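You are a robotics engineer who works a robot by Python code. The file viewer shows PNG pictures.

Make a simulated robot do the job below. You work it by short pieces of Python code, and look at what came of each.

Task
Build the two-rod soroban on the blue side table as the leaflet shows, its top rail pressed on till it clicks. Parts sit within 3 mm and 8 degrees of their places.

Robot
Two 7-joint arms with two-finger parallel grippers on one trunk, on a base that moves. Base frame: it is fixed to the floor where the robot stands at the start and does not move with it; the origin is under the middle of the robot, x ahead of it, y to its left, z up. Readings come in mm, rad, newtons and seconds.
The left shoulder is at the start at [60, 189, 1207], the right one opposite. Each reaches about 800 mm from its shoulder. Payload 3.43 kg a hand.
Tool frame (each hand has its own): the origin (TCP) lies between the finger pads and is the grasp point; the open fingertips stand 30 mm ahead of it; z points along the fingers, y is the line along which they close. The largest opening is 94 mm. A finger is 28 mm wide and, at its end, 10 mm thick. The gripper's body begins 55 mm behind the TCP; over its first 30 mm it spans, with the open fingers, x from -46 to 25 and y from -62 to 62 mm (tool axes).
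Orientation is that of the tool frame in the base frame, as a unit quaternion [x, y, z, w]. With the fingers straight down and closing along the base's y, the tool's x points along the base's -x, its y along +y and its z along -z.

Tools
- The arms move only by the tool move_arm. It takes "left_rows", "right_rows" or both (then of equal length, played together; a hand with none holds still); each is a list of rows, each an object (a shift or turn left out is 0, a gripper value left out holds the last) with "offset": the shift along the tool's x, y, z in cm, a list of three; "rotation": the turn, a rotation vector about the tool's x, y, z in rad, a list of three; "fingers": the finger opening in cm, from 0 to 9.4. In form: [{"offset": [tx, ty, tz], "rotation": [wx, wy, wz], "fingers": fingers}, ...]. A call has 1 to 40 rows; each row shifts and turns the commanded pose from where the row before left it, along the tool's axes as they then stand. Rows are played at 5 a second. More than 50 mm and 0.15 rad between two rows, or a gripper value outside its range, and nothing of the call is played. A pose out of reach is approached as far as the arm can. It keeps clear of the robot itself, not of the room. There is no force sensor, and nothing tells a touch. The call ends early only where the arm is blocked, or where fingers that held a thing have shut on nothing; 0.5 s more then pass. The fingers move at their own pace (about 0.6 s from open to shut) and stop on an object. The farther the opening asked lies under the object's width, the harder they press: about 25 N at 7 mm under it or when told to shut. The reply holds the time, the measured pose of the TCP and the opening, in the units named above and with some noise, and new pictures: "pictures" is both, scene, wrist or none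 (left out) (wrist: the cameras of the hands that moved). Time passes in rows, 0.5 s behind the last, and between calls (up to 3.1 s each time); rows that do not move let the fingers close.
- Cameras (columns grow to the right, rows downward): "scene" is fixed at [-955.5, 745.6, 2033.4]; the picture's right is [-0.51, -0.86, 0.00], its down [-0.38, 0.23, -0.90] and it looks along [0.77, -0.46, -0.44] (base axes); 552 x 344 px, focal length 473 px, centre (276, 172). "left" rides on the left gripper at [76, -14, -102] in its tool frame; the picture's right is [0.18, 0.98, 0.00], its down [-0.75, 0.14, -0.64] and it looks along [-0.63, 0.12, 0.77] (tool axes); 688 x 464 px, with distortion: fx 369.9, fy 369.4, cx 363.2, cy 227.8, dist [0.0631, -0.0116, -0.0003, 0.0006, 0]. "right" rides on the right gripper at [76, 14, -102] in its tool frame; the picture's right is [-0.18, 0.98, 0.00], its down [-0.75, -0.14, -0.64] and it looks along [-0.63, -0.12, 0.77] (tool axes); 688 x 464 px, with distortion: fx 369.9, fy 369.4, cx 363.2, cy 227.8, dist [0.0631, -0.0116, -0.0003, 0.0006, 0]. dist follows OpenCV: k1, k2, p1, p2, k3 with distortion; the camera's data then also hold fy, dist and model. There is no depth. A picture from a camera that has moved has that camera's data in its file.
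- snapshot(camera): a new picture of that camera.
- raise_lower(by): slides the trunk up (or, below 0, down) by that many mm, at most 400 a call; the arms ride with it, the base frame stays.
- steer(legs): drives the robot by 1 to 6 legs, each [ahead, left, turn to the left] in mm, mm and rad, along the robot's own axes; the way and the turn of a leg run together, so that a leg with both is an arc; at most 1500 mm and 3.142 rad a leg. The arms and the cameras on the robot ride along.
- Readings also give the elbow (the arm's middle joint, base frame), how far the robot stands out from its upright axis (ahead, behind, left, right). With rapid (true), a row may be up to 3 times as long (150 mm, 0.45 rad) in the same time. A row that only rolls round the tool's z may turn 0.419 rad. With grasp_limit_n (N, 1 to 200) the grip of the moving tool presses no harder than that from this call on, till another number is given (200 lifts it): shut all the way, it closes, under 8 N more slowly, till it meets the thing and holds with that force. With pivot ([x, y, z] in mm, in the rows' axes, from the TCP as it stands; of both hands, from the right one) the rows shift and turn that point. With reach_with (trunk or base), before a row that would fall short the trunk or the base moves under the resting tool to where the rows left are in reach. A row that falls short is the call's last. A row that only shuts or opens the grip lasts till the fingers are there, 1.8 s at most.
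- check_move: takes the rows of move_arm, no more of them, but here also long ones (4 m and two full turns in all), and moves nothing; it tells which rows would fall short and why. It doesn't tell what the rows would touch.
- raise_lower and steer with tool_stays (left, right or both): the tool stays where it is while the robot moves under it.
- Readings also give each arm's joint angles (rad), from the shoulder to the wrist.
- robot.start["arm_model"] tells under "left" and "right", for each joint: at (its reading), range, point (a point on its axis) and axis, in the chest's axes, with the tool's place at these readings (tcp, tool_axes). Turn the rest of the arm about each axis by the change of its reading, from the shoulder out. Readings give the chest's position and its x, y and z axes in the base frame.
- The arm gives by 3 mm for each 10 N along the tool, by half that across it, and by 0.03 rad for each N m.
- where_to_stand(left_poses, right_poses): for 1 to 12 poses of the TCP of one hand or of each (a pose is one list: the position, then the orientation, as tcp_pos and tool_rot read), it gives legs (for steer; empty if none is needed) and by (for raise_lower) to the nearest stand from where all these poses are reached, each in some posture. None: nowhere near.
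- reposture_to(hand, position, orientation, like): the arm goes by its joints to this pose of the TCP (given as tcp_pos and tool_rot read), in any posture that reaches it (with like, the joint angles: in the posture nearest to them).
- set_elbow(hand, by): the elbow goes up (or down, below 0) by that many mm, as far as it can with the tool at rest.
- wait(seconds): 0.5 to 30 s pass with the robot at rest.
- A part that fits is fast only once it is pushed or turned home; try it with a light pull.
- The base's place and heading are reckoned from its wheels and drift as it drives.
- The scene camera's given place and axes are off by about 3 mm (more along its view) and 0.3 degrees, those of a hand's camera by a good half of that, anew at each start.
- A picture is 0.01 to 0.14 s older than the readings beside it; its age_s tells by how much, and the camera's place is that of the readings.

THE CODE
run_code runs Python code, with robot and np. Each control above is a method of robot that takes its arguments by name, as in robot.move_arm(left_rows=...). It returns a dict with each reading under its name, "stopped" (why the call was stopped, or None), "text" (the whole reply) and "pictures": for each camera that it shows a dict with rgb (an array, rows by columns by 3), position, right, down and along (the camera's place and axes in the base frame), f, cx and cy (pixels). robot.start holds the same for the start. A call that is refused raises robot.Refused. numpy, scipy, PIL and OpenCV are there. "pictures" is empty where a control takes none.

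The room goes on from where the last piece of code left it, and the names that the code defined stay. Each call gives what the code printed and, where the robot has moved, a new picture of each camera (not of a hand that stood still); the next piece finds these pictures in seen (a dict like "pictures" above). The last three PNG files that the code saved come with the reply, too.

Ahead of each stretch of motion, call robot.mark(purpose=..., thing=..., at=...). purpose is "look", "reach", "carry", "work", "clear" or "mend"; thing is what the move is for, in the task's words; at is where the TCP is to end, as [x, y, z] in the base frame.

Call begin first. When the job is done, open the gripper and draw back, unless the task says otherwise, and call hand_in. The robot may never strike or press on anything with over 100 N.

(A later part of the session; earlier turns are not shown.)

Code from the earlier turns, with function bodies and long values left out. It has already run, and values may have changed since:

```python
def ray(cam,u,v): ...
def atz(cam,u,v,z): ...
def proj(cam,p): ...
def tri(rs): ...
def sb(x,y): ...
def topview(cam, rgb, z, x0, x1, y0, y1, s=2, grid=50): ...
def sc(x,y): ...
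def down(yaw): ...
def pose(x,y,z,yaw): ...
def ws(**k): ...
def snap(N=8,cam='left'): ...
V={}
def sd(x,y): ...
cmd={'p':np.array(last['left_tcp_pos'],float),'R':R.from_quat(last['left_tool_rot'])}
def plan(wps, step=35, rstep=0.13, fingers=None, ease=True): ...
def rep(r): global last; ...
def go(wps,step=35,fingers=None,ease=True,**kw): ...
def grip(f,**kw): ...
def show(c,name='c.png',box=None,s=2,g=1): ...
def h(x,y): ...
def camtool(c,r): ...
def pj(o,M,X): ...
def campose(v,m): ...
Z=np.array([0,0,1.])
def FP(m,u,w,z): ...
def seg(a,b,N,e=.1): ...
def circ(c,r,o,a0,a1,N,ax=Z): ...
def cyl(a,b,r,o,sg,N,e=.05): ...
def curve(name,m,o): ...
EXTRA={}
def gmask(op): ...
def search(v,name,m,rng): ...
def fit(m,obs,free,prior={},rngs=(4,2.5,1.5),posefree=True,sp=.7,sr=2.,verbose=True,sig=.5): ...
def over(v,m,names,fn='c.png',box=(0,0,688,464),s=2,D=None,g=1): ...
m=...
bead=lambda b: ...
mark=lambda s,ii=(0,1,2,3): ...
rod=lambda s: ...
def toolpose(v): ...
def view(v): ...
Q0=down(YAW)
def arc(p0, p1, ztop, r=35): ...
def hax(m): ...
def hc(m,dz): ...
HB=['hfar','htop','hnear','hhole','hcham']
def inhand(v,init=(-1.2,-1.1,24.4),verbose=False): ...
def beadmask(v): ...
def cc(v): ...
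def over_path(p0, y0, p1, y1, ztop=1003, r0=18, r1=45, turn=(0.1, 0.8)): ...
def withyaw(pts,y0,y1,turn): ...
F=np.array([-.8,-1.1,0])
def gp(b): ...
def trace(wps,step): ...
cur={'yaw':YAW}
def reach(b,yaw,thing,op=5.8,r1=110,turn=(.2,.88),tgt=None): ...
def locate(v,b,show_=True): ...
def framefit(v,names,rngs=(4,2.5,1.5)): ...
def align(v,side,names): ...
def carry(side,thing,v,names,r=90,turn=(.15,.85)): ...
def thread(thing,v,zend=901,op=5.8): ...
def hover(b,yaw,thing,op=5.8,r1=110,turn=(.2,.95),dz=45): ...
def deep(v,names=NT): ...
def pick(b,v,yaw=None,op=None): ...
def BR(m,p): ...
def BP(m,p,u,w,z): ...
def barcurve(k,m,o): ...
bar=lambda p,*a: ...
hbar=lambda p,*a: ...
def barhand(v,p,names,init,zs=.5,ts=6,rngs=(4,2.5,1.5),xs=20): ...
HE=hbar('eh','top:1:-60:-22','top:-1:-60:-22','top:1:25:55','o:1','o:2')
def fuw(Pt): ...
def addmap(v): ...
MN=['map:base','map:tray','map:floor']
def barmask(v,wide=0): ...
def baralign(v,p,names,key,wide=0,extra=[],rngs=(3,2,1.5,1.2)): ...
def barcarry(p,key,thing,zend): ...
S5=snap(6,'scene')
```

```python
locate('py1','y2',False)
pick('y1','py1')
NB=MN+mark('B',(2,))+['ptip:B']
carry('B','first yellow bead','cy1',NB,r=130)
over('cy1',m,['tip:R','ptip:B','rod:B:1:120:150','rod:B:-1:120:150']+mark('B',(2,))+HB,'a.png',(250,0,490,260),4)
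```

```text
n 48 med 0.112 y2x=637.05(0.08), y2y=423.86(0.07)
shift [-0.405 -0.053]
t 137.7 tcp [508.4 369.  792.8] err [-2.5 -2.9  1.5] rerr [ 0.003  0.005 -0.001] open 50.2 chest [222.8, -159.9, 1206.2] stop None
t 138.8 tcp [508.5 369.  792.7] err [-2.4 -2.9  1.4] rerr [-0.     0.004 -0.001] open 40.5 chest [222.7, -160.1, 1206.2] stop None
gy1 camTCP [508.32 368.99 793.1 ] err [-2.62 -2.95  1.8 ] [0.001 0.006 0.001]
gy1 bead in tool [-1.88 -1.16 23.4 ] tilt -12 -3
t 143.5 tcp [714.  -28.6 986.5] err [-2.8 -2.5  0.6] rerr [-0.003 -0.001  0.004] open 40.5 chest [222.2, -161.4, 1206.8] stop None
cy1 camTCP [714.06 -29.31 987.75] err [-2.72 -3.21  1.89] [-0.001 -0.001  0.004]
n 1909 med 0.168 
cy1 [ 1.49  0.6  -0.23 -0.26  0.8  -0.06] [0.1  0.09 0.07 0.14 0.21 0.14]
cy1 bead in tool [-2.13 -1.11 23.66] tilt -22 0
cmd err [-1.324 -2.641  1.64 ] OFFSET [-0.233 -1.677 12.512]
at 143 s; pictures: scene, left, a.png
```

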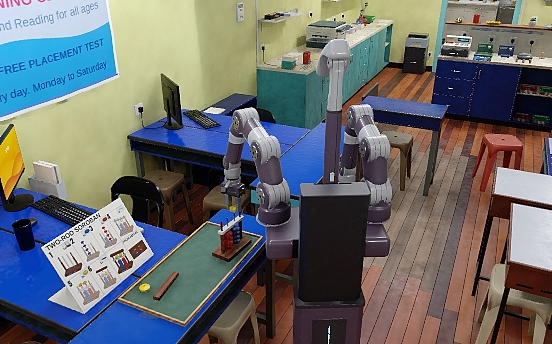

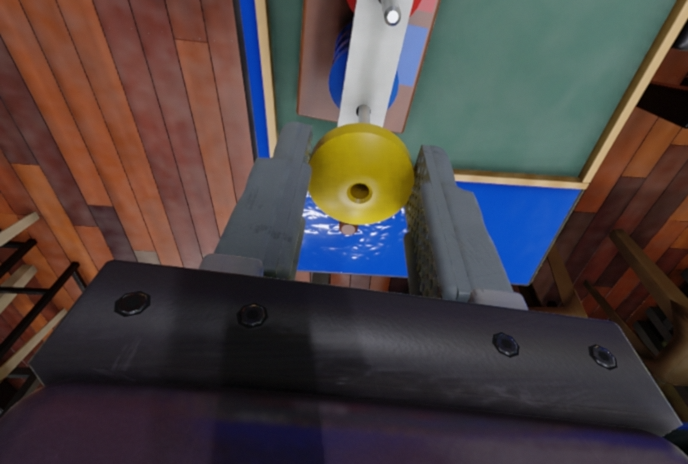

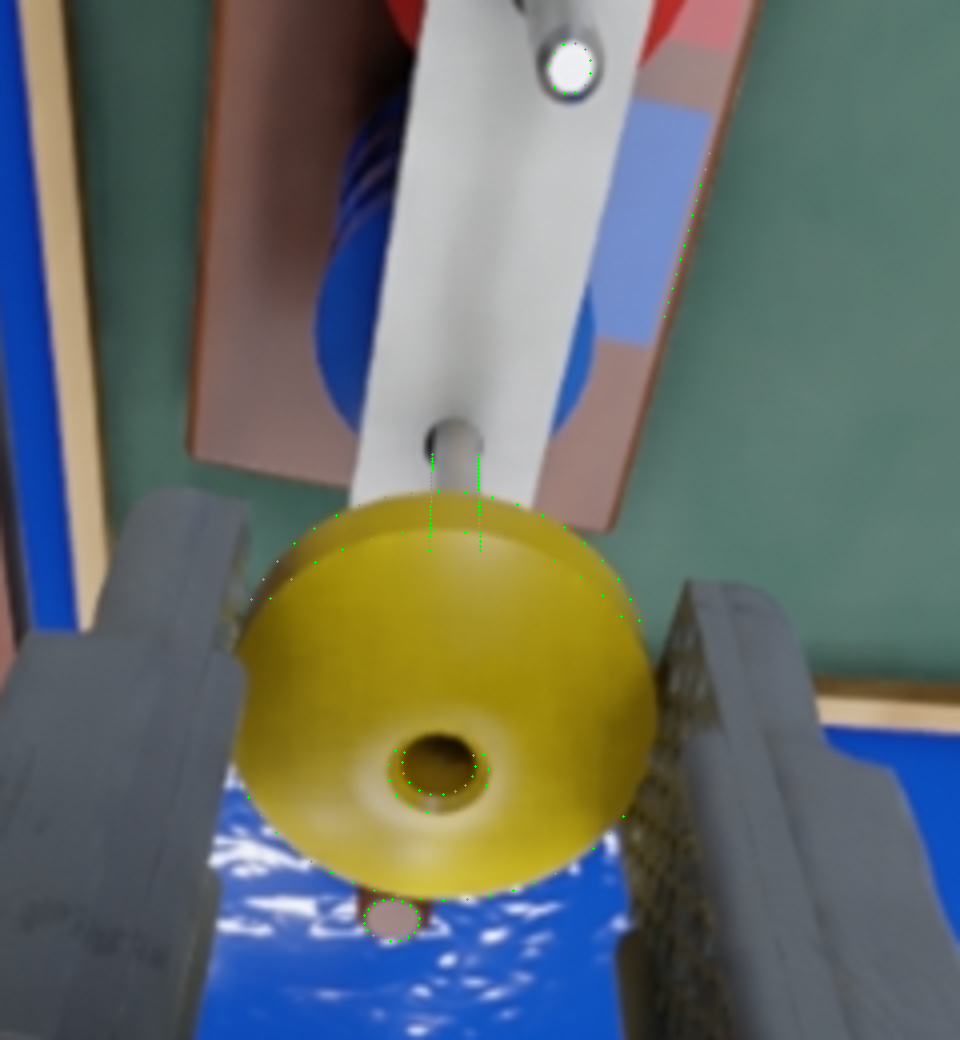

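```python
cur['off']=np.array([-.3,-1.4,0])
thread('first yellow bead','ty1',zend=934,op=4.9)
hover('y2',-.975,'second yellow bead',op=4.9,r1=130,dz=60)
show(V['py2'])
```

```text
t 145.6 tcp [716.  -26.1 935.7] err [-1.1 -1.4  1.7] rerr [ 0.002 -0.001  0.006] open 40.5 chest [222.2, -161.6, 1206.8] stop None
ty1 camTCP [716.42 -27.01 936.05] err [-0.67 -2.31  2.05] [0.002 0.001 0.005]
ty1 bead in tool [-2.15 -1.12 23.84] tilt -15 0
t 146.1 tcp [714.6 -27.9 935. ] err [-2.5 -3.2  1. ] rerr [0.001 0.002 0.001] open 48.5 chest [222.1, -161.7, 1206.8] stop None
ty1o camTCP [714.87 -27.08 936.58] err [-2.21 -2.38  2.58] [0.001 0.003 0.004]
t 151.0 tcp [636.2 423.6 852.6] err [-3.1 -2.6  1. ] rerr [0.001 0.002 0.001] open 48.5 chest [222.2, -159.7, 1206.5] stop None
py2 camTCP [636.87 424.01 852.78] err [-2.39 -2.16  1.18] [0.001 0.003 0.002]
n 47 med 0.098 y2x=636.20(0.06), y2y=423.82(0.06)
shift [-0.853 -0.043]
at 151 s; pictures: scene, left, b.png, a.png, c.png
```

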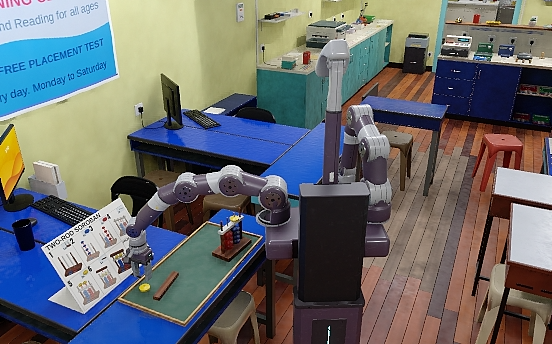

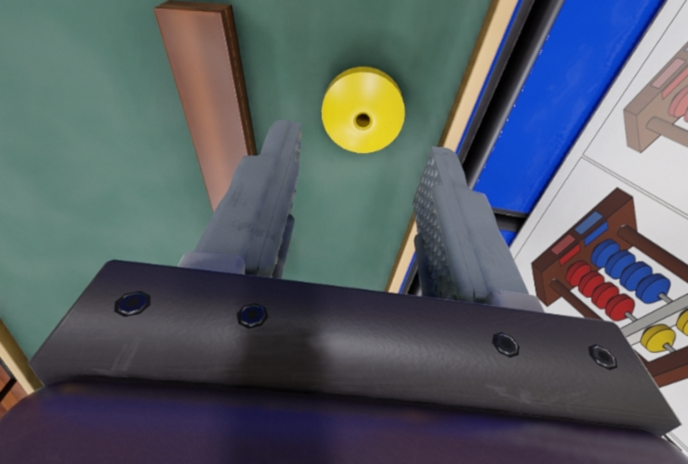

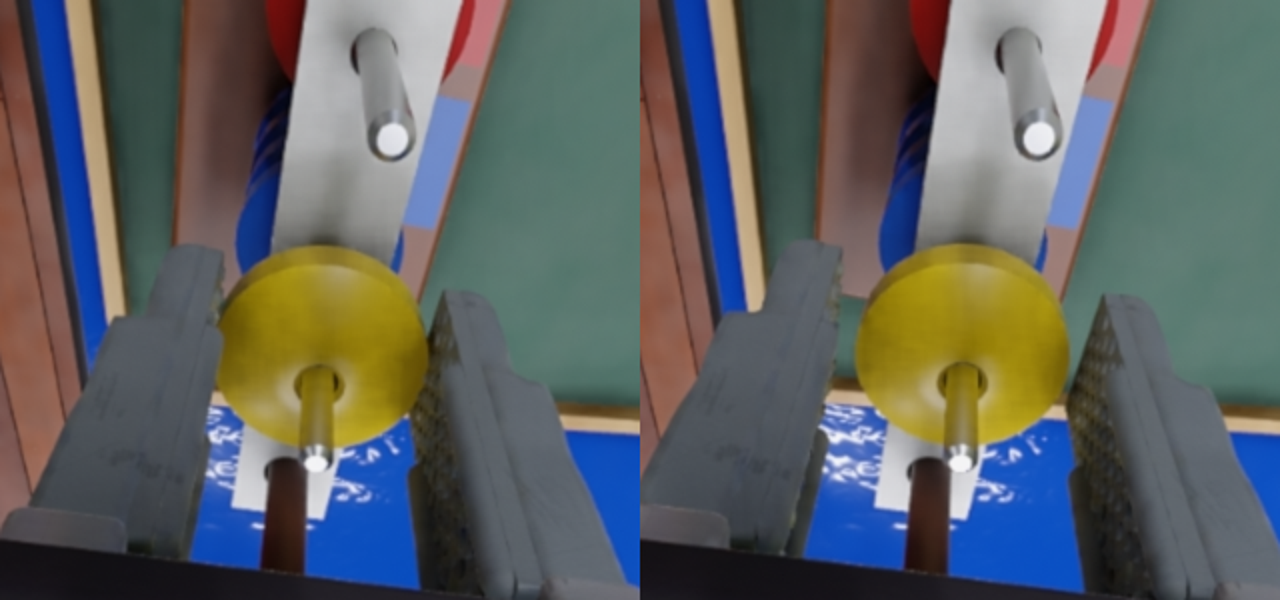

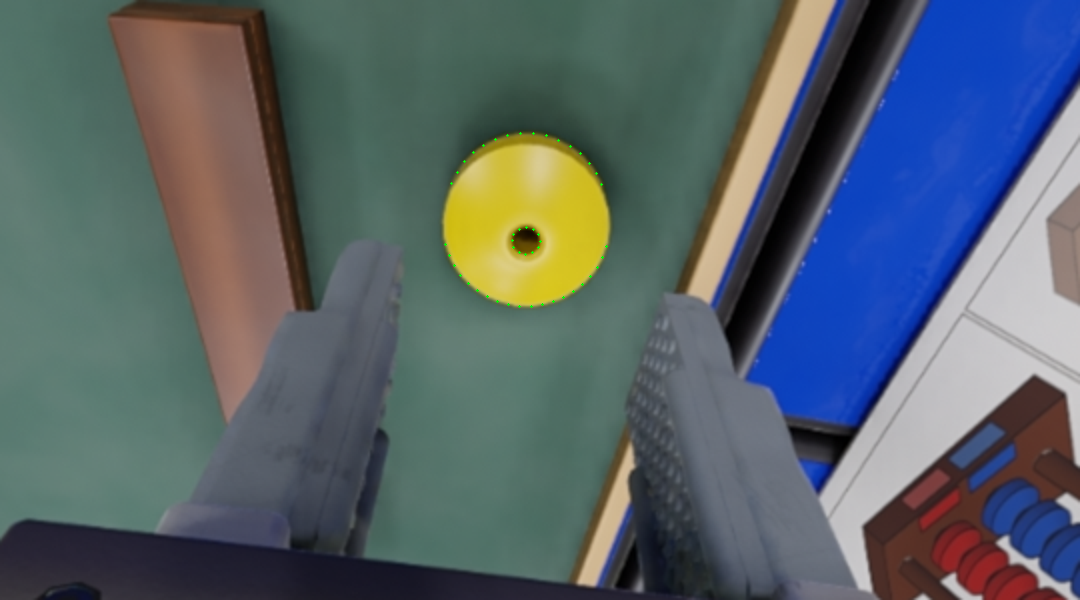

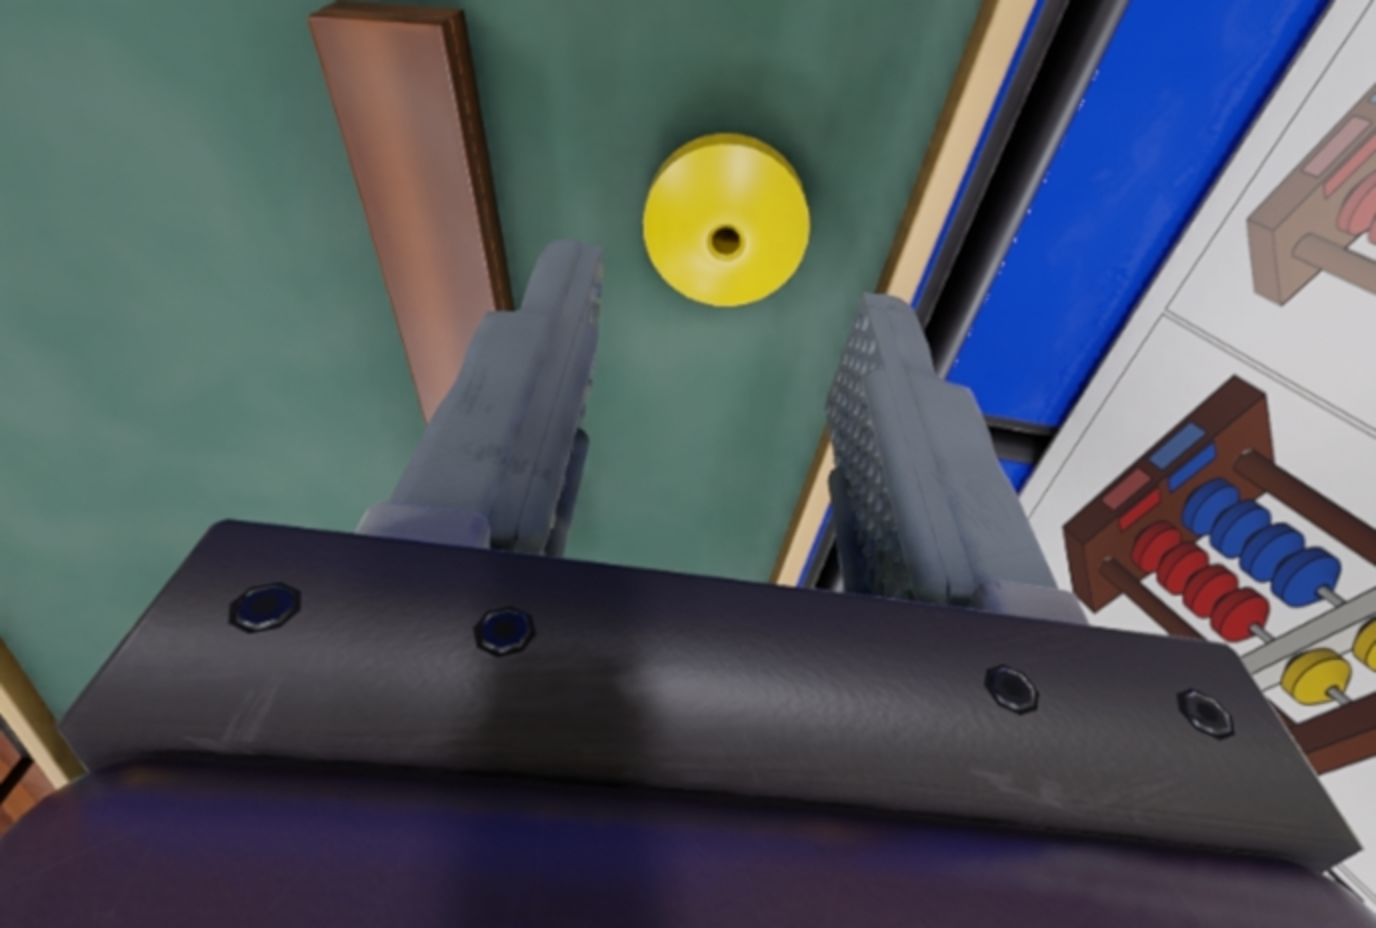

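```python
pick('y2','py2')
NR=MN+['ptip:R','tip:B']
carry('R','second yellow bead','cy2',NR,r=130)
over('cy2',m,['ptip:R','tip:B','rod:R:1:120:150','rod:R:-1:120:150']+mark('R',(2,))+HB,'a.png',(250,0,490,260),4)
show(V['gy2'],'c.png')
```

```text
t 152.3 tcp [637.  426.4 791.7] err [-2.1 -0.8  0.4] rerr [0.001 0.002 0.001] open 48.5 chest [222.2, -159.6, 1206.5] stop None
t 153.4 tcp [637.3 426.9 791.9] err [-1.8 -0.3  0.6] rerr [-0.004  0.005  0.001] open 41.4 chest [222.2, -159.6, 1206.5] stop None
gy2 camTCP [637.68 426.26 793.26] err [-1.43 -0.98  1.96] [-0.002  0.004  0.002]
gy2 bead in tool [-1.18 -1.17 22.38] tilt -2 6
t 157.6 tcp [691.2  18.5 985.8] err [-2.1 -1.   1. ] rerr [-0.001  0.005 -0.001] open 41.4 chest [223.5, -159.9, 1205.7] stop None
cy2 camTCP [691.71  17.27 987.68] err [-1.55 -2.19  2.85] [-0.002  0.006  0.002]
n 1941 med 0.121 
cy2 [ 1.18  0.51 -0.73 -0.48 -0.08 -1.92] [0.07 0.06 0.06 0.13 0.18 0.15]
cy2 bead in tool [-1.39 -1.12 22.58] tilt -5 6
cmd err [-0.483 -1.825  2.152] OFFSET [ 0.363 -0.89  13.092]
at 158 s; pictures: scene, left, a.png, c.png
```

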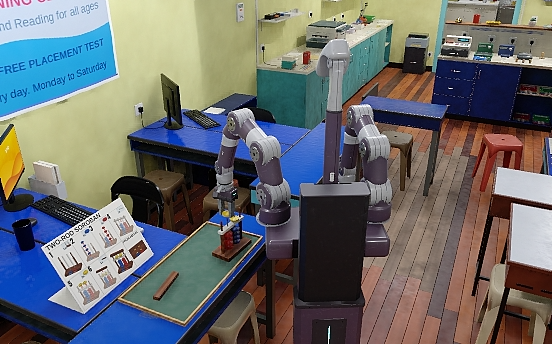

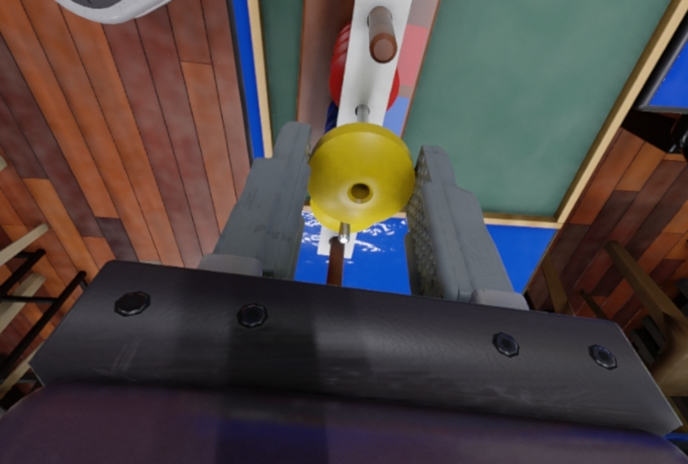

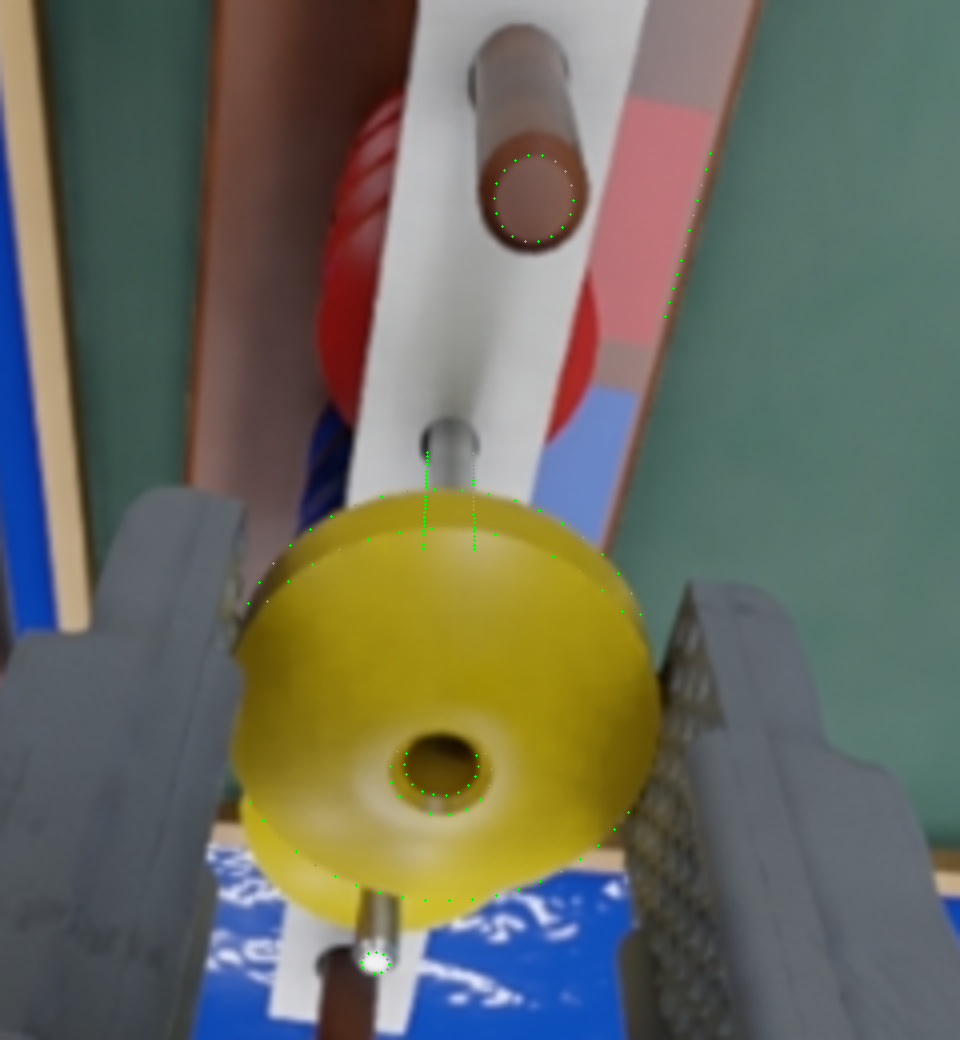

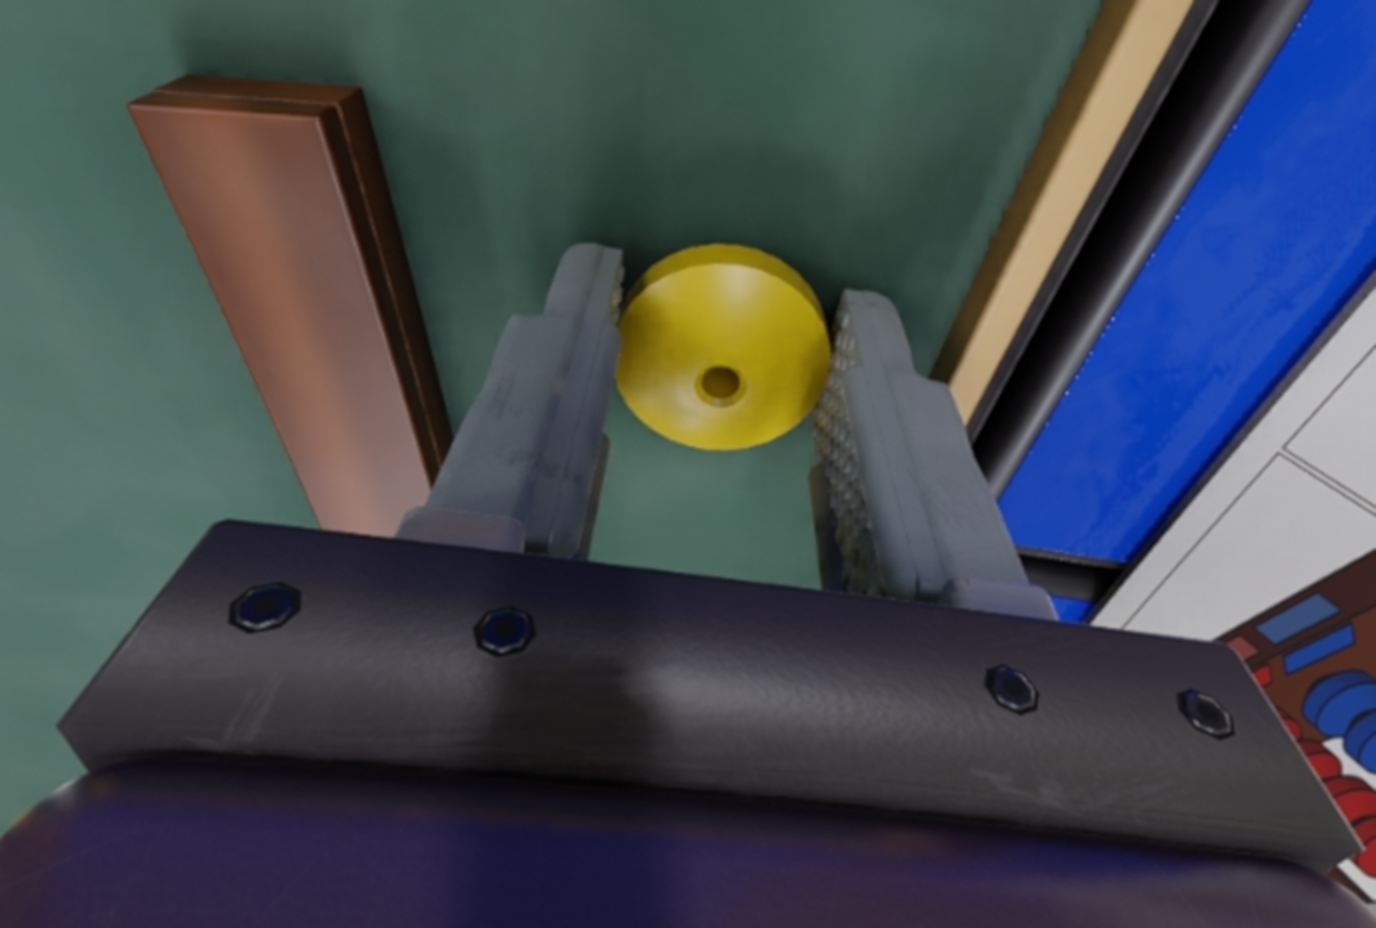

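```python
cur['off']=np.array([.3,-.7,0])
thread('second yellow bead','ty2',zend=932.7,op=4.9)
m.update(tx=609.8,ty=342.6,tz=777,tpsi=-.833,tL=84,tW=14,tT=18,tC=1.)
ob3={'v1':bar('t','bot:-1','shd:1','ends:1','ends:-1')+bead('r3')+bead('y1')+bead('r4'),
 'pr3':bar('t','bot:-1','shd:1')+bead('r3')+bead('r4'),
 'pr4':bar('t','bot:1','shd:-1')+bead('r4')+['far:y2'],
 'gr4':bar('t','bot:1','shd:-1')+['far:y2'],
 'pe':bar('t','bot:-1','shd:1','endb:-1')+bead('y1'),
 'py1':bar('t','bot:-1','shd:1','endb:-1')+bead('y1')+bead('y2'),
 'py2':bar('t','bot:1','shd:-1','endb:-1')+bead('y2'),
 'gy2':bar('t','bot:1','shd:-1','endb:-1')}
TF=['tx','ty','tz','tpsi','tL','tW','tT']
fit(m,ob3,TF+[b+a for b in('r3','r4','y1','y2') for a in 'xy'],{'tpsi':(m['tpsi'],.1)},rngs=(4,3,2,1.5))
over('gy2',m,ob3['gy2']+bar('t','end:-1','top:1'),'a.png',(40,20,280,280),4,g=.7);over('v1',m,ob3['v1'],'c.png',(360,100,580,250),5,g=.7)
```

```text
t 159.6 tcp [691.8  17.  935.7] err [-1.2 -3.2  3. ] rerr [-0.001  0.003 -0.001] open 41.4 chest [223.3, -160.2, 1205.7] stop None
ty2 camTCP [692.88  17.51 933.79] err [-0.08 -2.65  1.09] [-0.001  0.004  0.   ]
ty2 bead in tool [-1.3  -1.18 22.57] tilt 2 5
t 160.2 tcp [691.5  16.8 935.8] err [-1.5 -3.4  3.1] rerr [-0.001  0.005 -0.001] open 49.0 chest [223.2, -160.3, 1205.7] stop None
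ty2o camTCP [692.55  17.41 933.73] err [-0.41 -2.75  1.03] [-0.001  0.005  0.   ]
n 822 med 0.101 tx=609.54(0.30), ty=342.41(0.30), tz=776.30(0.20), tpsi=-0.8275(0.00), tL=83.82(0.14), tW=13.82(0.08), tT=17.38(0.28), r3x=559.12(0.29), r3y=291.58(0.30), r4x=676.73(0.32), r4y=370.51(0.31), y1x=509.44(0.28), y1y=367.90(0.29), y2x=636.78(0.30), y2y=423.85(0.29)
v1 [ 0.    0.82 -0.72 -0.12  1.17 -0.6 ] [0.43 0.47 0.44 1.38 1.23 1.06]
pr3 [ 0.08 -0.03  0.52 -0.81  1.49  0.44] [0.35 0.4  0.28 1.58 1.37 1.16]
pr4 [-0.48 -0.11 -0.6  -0.39  0.66 -0.89] [0.41 0.39 0.3  1.74 1.7  1.53]
gr4 [-0.57  0.28  0.24 -0.98 -0.32 -1.35] [0.36 0.34 0.24 1.78 1.79 1.43]
pe [ 0.69 -0.73  0.71 -1.78 -1.61  0.7 ] [0.36 0.38 0.35 1.58 1.45 1.27]
py1 [ 0.29 -0.09 -0.25 -0.66  0.75  1.44] [0.36 0.41 0.31 1.64 1.35 1.11]
py2 [ 0.4   0.3   0.35 -0.84 -0.35 -0.59] [0.41 0.39 0.29 1.69 1.68 1.53]
gy2 [-0.43 -0.45 -0.67  0.15  0.48  0.16] [0.39 0.38 0.35 1.77 1.83 1.54]
at 160 s; pictures: scene, left, b.png, a.png, c.png
```

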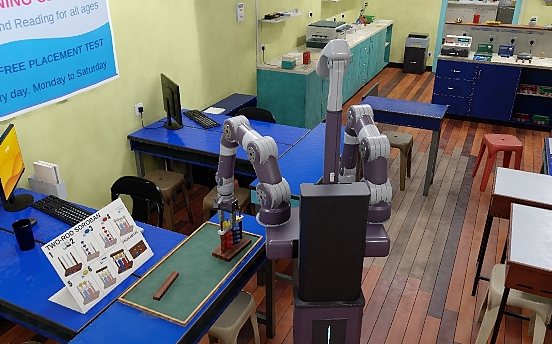

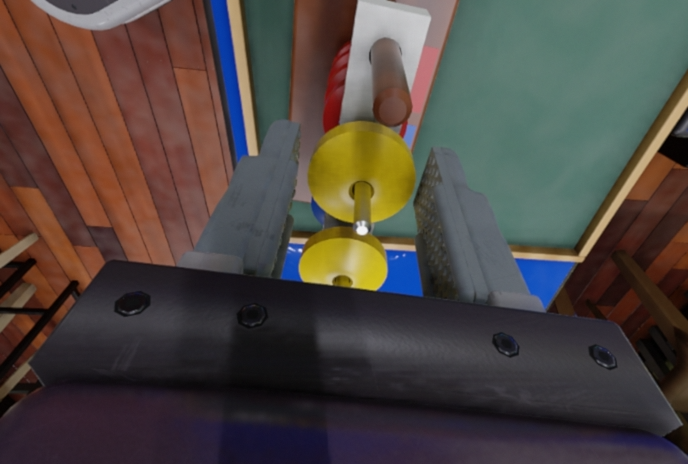

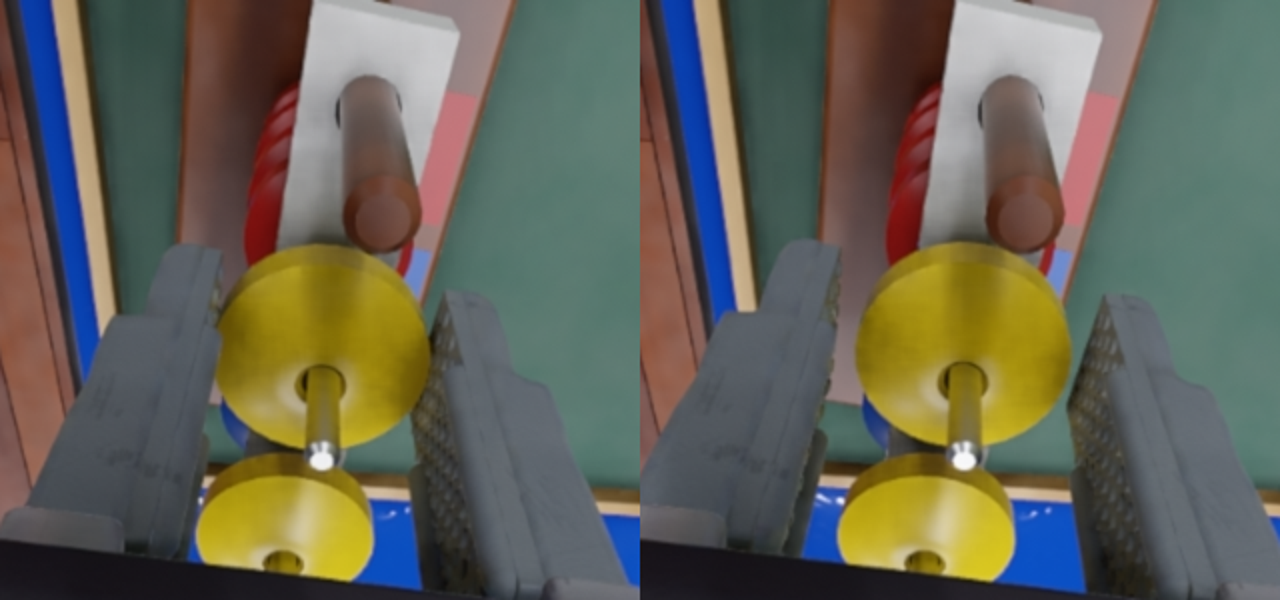

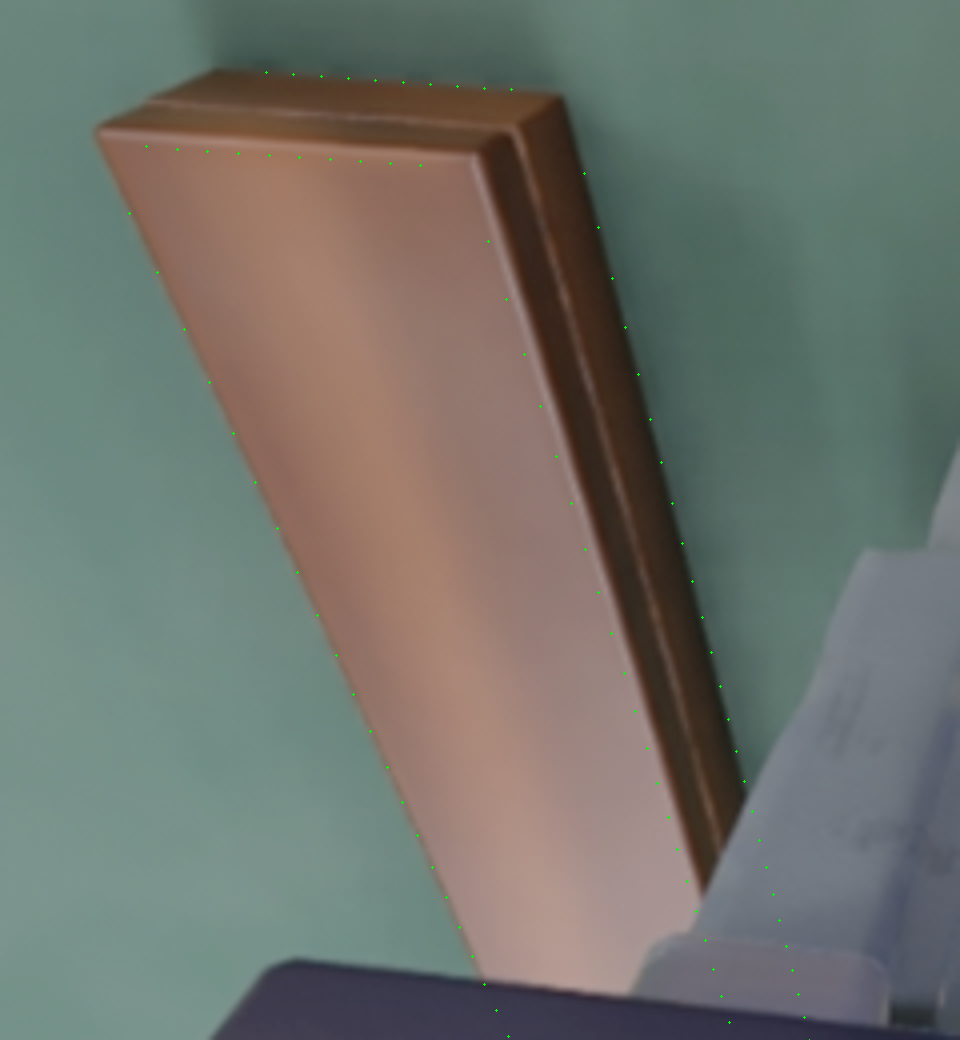

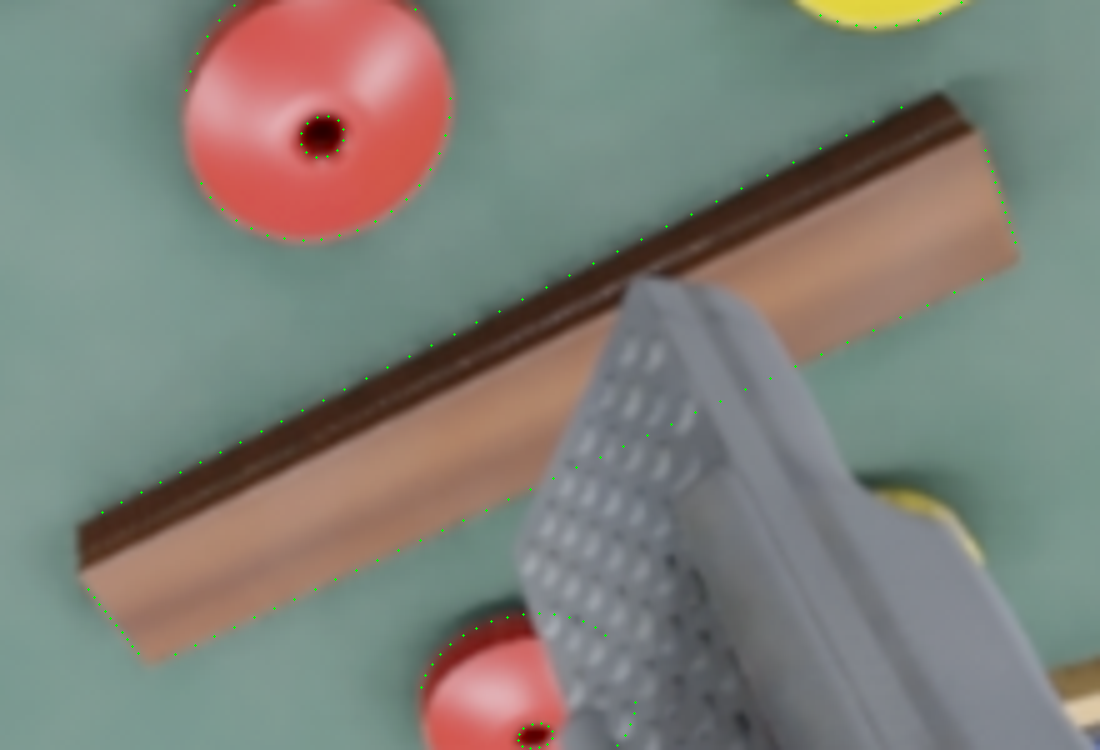

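```python
E2=np.array([-1.9,-1.5,1.6])
g=np.array([m['tx'],m['ty'],791.7])-Q0.apply(F)-E2
robot.mark(purpose='reach',thing='top rail',at=[float(x) for x in g])
go(over_path(cmd['p'],cur['yaw'],g+[0,0,33],m['tpsi'],r1=130,turn=(.2,.9)),step=30,fingers=4.4);cur['yaw']=m['tpsi']
view('pt')
ob3['pt']=bar('t','shd:1','shd:-1','ends:1')
fit(m,ob3,TF+[b+a for b in('r3','r4','y1','y2') for a in 'xy'],{'tpsi':(m['tpsi'],.1)},rngs=(4,3,2,1.5))
over('pt',m,ob3['pt'],'a.png')
p,Q=toolpose('pt');print(Q.inv().apply(BP(m,'t',0,0,0)-p),(Q*down(m['tpsi']).inv()).as_rotvec(),p-cmd['p'])
```

```text
t 164.5 tcp [612.1 342.6 825.6] err [ 0.  -2.5  2.5] rerr [-0.002  0.001 -0.   ] open 44.2 chest [221.8, -158.9, 1207.2] stop None
pt camTCP [611.16 343.01 825.67] err [-0.89 -2.11  2.57] [-0.003  0.001 -0.   ]
n 887 med 0.104 tx=609.61(0.29), ty=342.30(0.28), tz=776.87(0.18), tpsi=-0.8284(0.00), tL=83.61(0.14), tW=13.42(0.05), tT=18.69(0.20), r3x=559.21(0.28), r3y=291.55(0.28), r4x=676.72(0.30), r4y=370.38(0.29), y1x=509.53(0.27), y1y=367.76(0.28), y2x=636.75(0.29), y2y=423.73(0.28)
v1 [ 0.09  0.86 -0.75 -0.45  1.25 -0.88] [0.43 0.47 0.44 1.37 1.22 1.04]
pr3 [ 0.3  -0.06  0.4  -0.73  1.79  0.01] [0.34 0.4  0.28 1.57 1.36 1.13]
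pr4 [-0.49 -0.31 -0.6  -0.4   1.13  0.51] [0.4  0.39 0.31 1.74 1.7  1.54]
gr4 [-0.56  0.16  0.13 -1.   -0.28 -2.04] [0.35 0.33 0.24 1.78 1.79 1.41]
pe [ 0.57 -0.79  0.97 -2.07 -1.84 -0.29] [0.35 0.38 0.34 1.57 1.45 1.25]
py1 [ 0.37 -0.2  -0.36 -1.07  0.69  2.03] [0.35 0.4  0.31 1.65 1.35 1.11]
py2 [ 0.39  0.25  0.38 -1.2  -0.18 -0.62] [0.41 0.38 0.3  1.69 1.68 1.53]
gy2 [-0.37 -0.62 -0.83 -0.02  0.4  -0.11] [0.38 0.38 0.35 1.77 1.82 1.51]
pt [-0.3   0.71  1.22  0.88 -0.04  0.74] [0.48 0.47 0.49 1.77 1.78 1.17]
[-0.236 -1.91  49.983] [-0.002  0.001  0.001] [-1.153 -1.27   3.749]
at 164 s; pictures: scene, left, a.png
```

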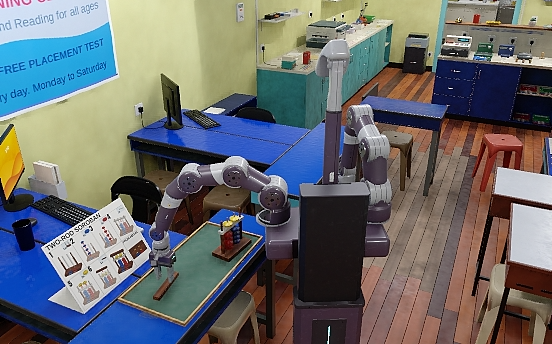

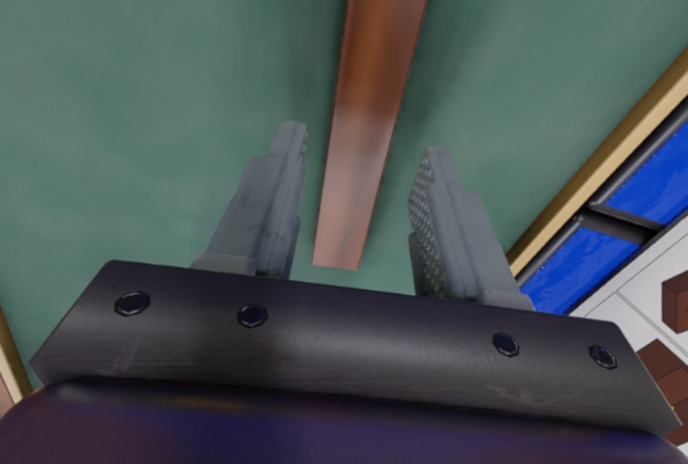

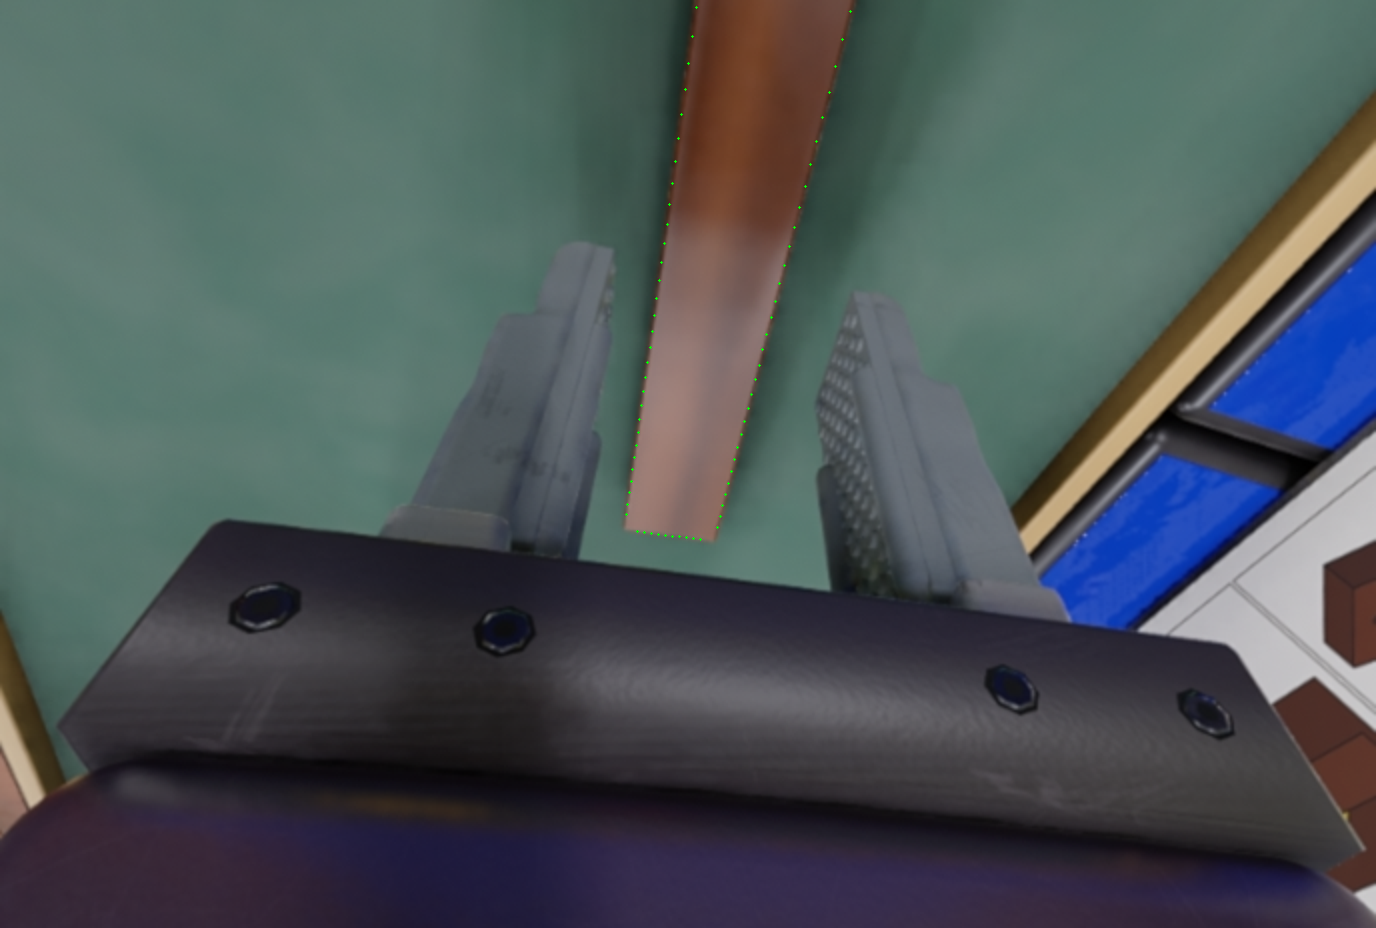

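```python
A=tri([ray(cc(v),*h(*p)) for v,p in dict(pr4=(1011,217),pt=(1209,410),gr4=(1096,319),py1=(1204,548)).items()]);print(A)
zT=A[0][2]
LN={}
def addline(nm,v,p,q,z):
    a,b=atz(cc(v),*h(*p),z),atz(cc(v),*h(*q),z);LN[nm]=(a,b);m.update({nm+'a':0.,nm+'b':0.,nm+'z':0.})
def lcurve(k,m,o):
    nm=k[1];a,b=LN[nm];d=(b-a)/np.linalg.norm(b-a);nn=np.cross(Z,d)
    return seg(a+nn*m[nm+'a']+Z*m[nm+'z'],b+nn*m[nm+'b']+Z*m[nm+'z'],30 if nm[1]=='r' else 16,.06)
EXTRA['ln']=lcurve
addline('Lri','pr4',(981,0),(768,578),769);addline('Lro','pr4',(1013,0),(788,580),769)
addline('Lp1','pr4',(1108,0),(1012,215),zT);addline('Lg1','pr4',(1012,217),(1148,242),zT)
addline('Lg2','pr4',(982,277),(1115,296),zT);addline('Lp2','pr4',(981,279),(938,372),zT)
LL=['ln:'+k for k in LN];LF=[k+s for k in LN for s in 'abz']
fit(m,{'pr4':LL},[k+s for k in LN for s in 'ab'],posefree=False,rngs=(2,1.5))
ob4={v:list(x) for v,x in ob3.items()}
for v in('pr4','gr4','py1','py2','gy2','pt'):ob4[v]+=LL
ob4['pr3']+=LL[:2];ob4['v1']+=LL[:2]
ob4['pt']=bar('t','ends:1')+LL
m.update(tz=776.3,tW=13.8,tT=17.4)
BF=[b+a for b in('r3','r4','y1','y2') for a in 'xy']
fit(m,ob4,TF+BF+LF,{'tpsi':(m['tpsi'],.1)},rngs=(3,2.5,2,1.5))
p,Q=toolpose('pt');print(Q.inv().apply(BP(m,'t',0,0,0)-p),(Q*down(m['tpsi']).inv()).as_rotvec(),p-cmd['p'])
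over('pt',m,ob4['pt']+ob3['pt'],'a.png',(290,0,688,330),3.4);over('gr4',m,ob4['gr4'],'b.png')
```

```text
(array([736.887, 423.197, 752.018]), [0.2745915940178066, 0.21087166902648152, 0.16194635635100668, 0.44042033326371055])
n 99 med 0.077 Lria=-0.57(0.11), Lrib=-0.04(0.15), Lroa=0.45(0.11), Lrob=-0.15(0.17), Lp1a=0.02(0.17), Lp1b=-1.46(0.17), Lg1a=-0.02(0.15), Lg1b=-0.39(0.15), Lg2a=0.58(0.16), Lg2b=-0.97(0.16), Lp2a=-1.54(0.19), Lp2b=-1.05(0.22)
n 1315 med 0.099 tx=609.51(0.29), ty=342.33(0.28), tz=776.36(0.18), tpsi=-0.8275(0.00), tL=83.82(0.13), tW=13.85(0.07), tT=17.31(0.27), r3x=559.14(0.28), r3y=291.50(0.28), r4x=676.70(0.30), r4y=370.35(0.29), y1x=509.44(0.27), y1y=367.87(0.27), y2x=636.82(0.28), y2y=423.67(0.27), Lria=-0.80(0.31), Lrib=-0.20(0.39), Lriz=0.29(0.19), Lroa=0.08(0.32), Lrob=-0.50(0.40), Lroz=0.58(0.21), Lp1a=-0.48(0.37), Lp1b=-1.89(0.38), Lp1z=0.72(0.30), Lg1a=-0.09(0.38), Lg1b=-0.38(0.40), Lg1z=0.20(0.50), Lg2a=0.44(0.45), Lg2b=-1.17(0.47), Lg2z=-0.20(0.59), Lp2a=-0.36(0.42), Lp2b=0.11(0.44), Lp2z=-3.16(0.37)
v1 [-0.27  0.71 -0.65 -0.05  0.5  -0.73] [0.41 0.46 0.43 1.34 1.12 1.03]
pr3 [ 0.17 -0.04  0.46 -1.17  1.67  0.14] [0.31 0.38 0.27 1.38 1.11 1.07]
pr4 [-0.43 -0.18 -0.93 -1.57  0.99 -0.12] [0.36 0.37 0.24 1.53 1.48 1.08]
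gr4 [-0.49  0.26  0.31 -2.04 -0.09 -0.42] [0.29 0.31 0.17 1.47 1.13 1.  ]
pe [ 0.67 -0.76  0.71 -1.8  -1.77  0.6 ] [0.35 0.38 0.35 1.58 1.44 1.25]
py1 [ 0.48 -0.08 -0.16 -0.29  1.41 -0.08] [0.3  0.38 0.28 1.47 1.01 0.95]
py2 [ 0.47  0.09  0.5  -0.28 -0.13 -0.86] [0.35 0.37 0.26 1.55 1.29 1.04]
gy2 [-0.48 -0.41 -0.35  0.26  0.07  0.51] [0.38 0.36 0.24 1.72 1.49 1.31]
pt [-0.12  0.41  0.34  1.03 -0.47  0.7 ] [0.51 0.45 0.44 1.45 1.36 1.31]
[ 0.228 -1.955 49.634] [-0.002  0.     0.   ] [-0.931 -1.555  2.896]
at 164 s; pictures: a.png, b.png
```

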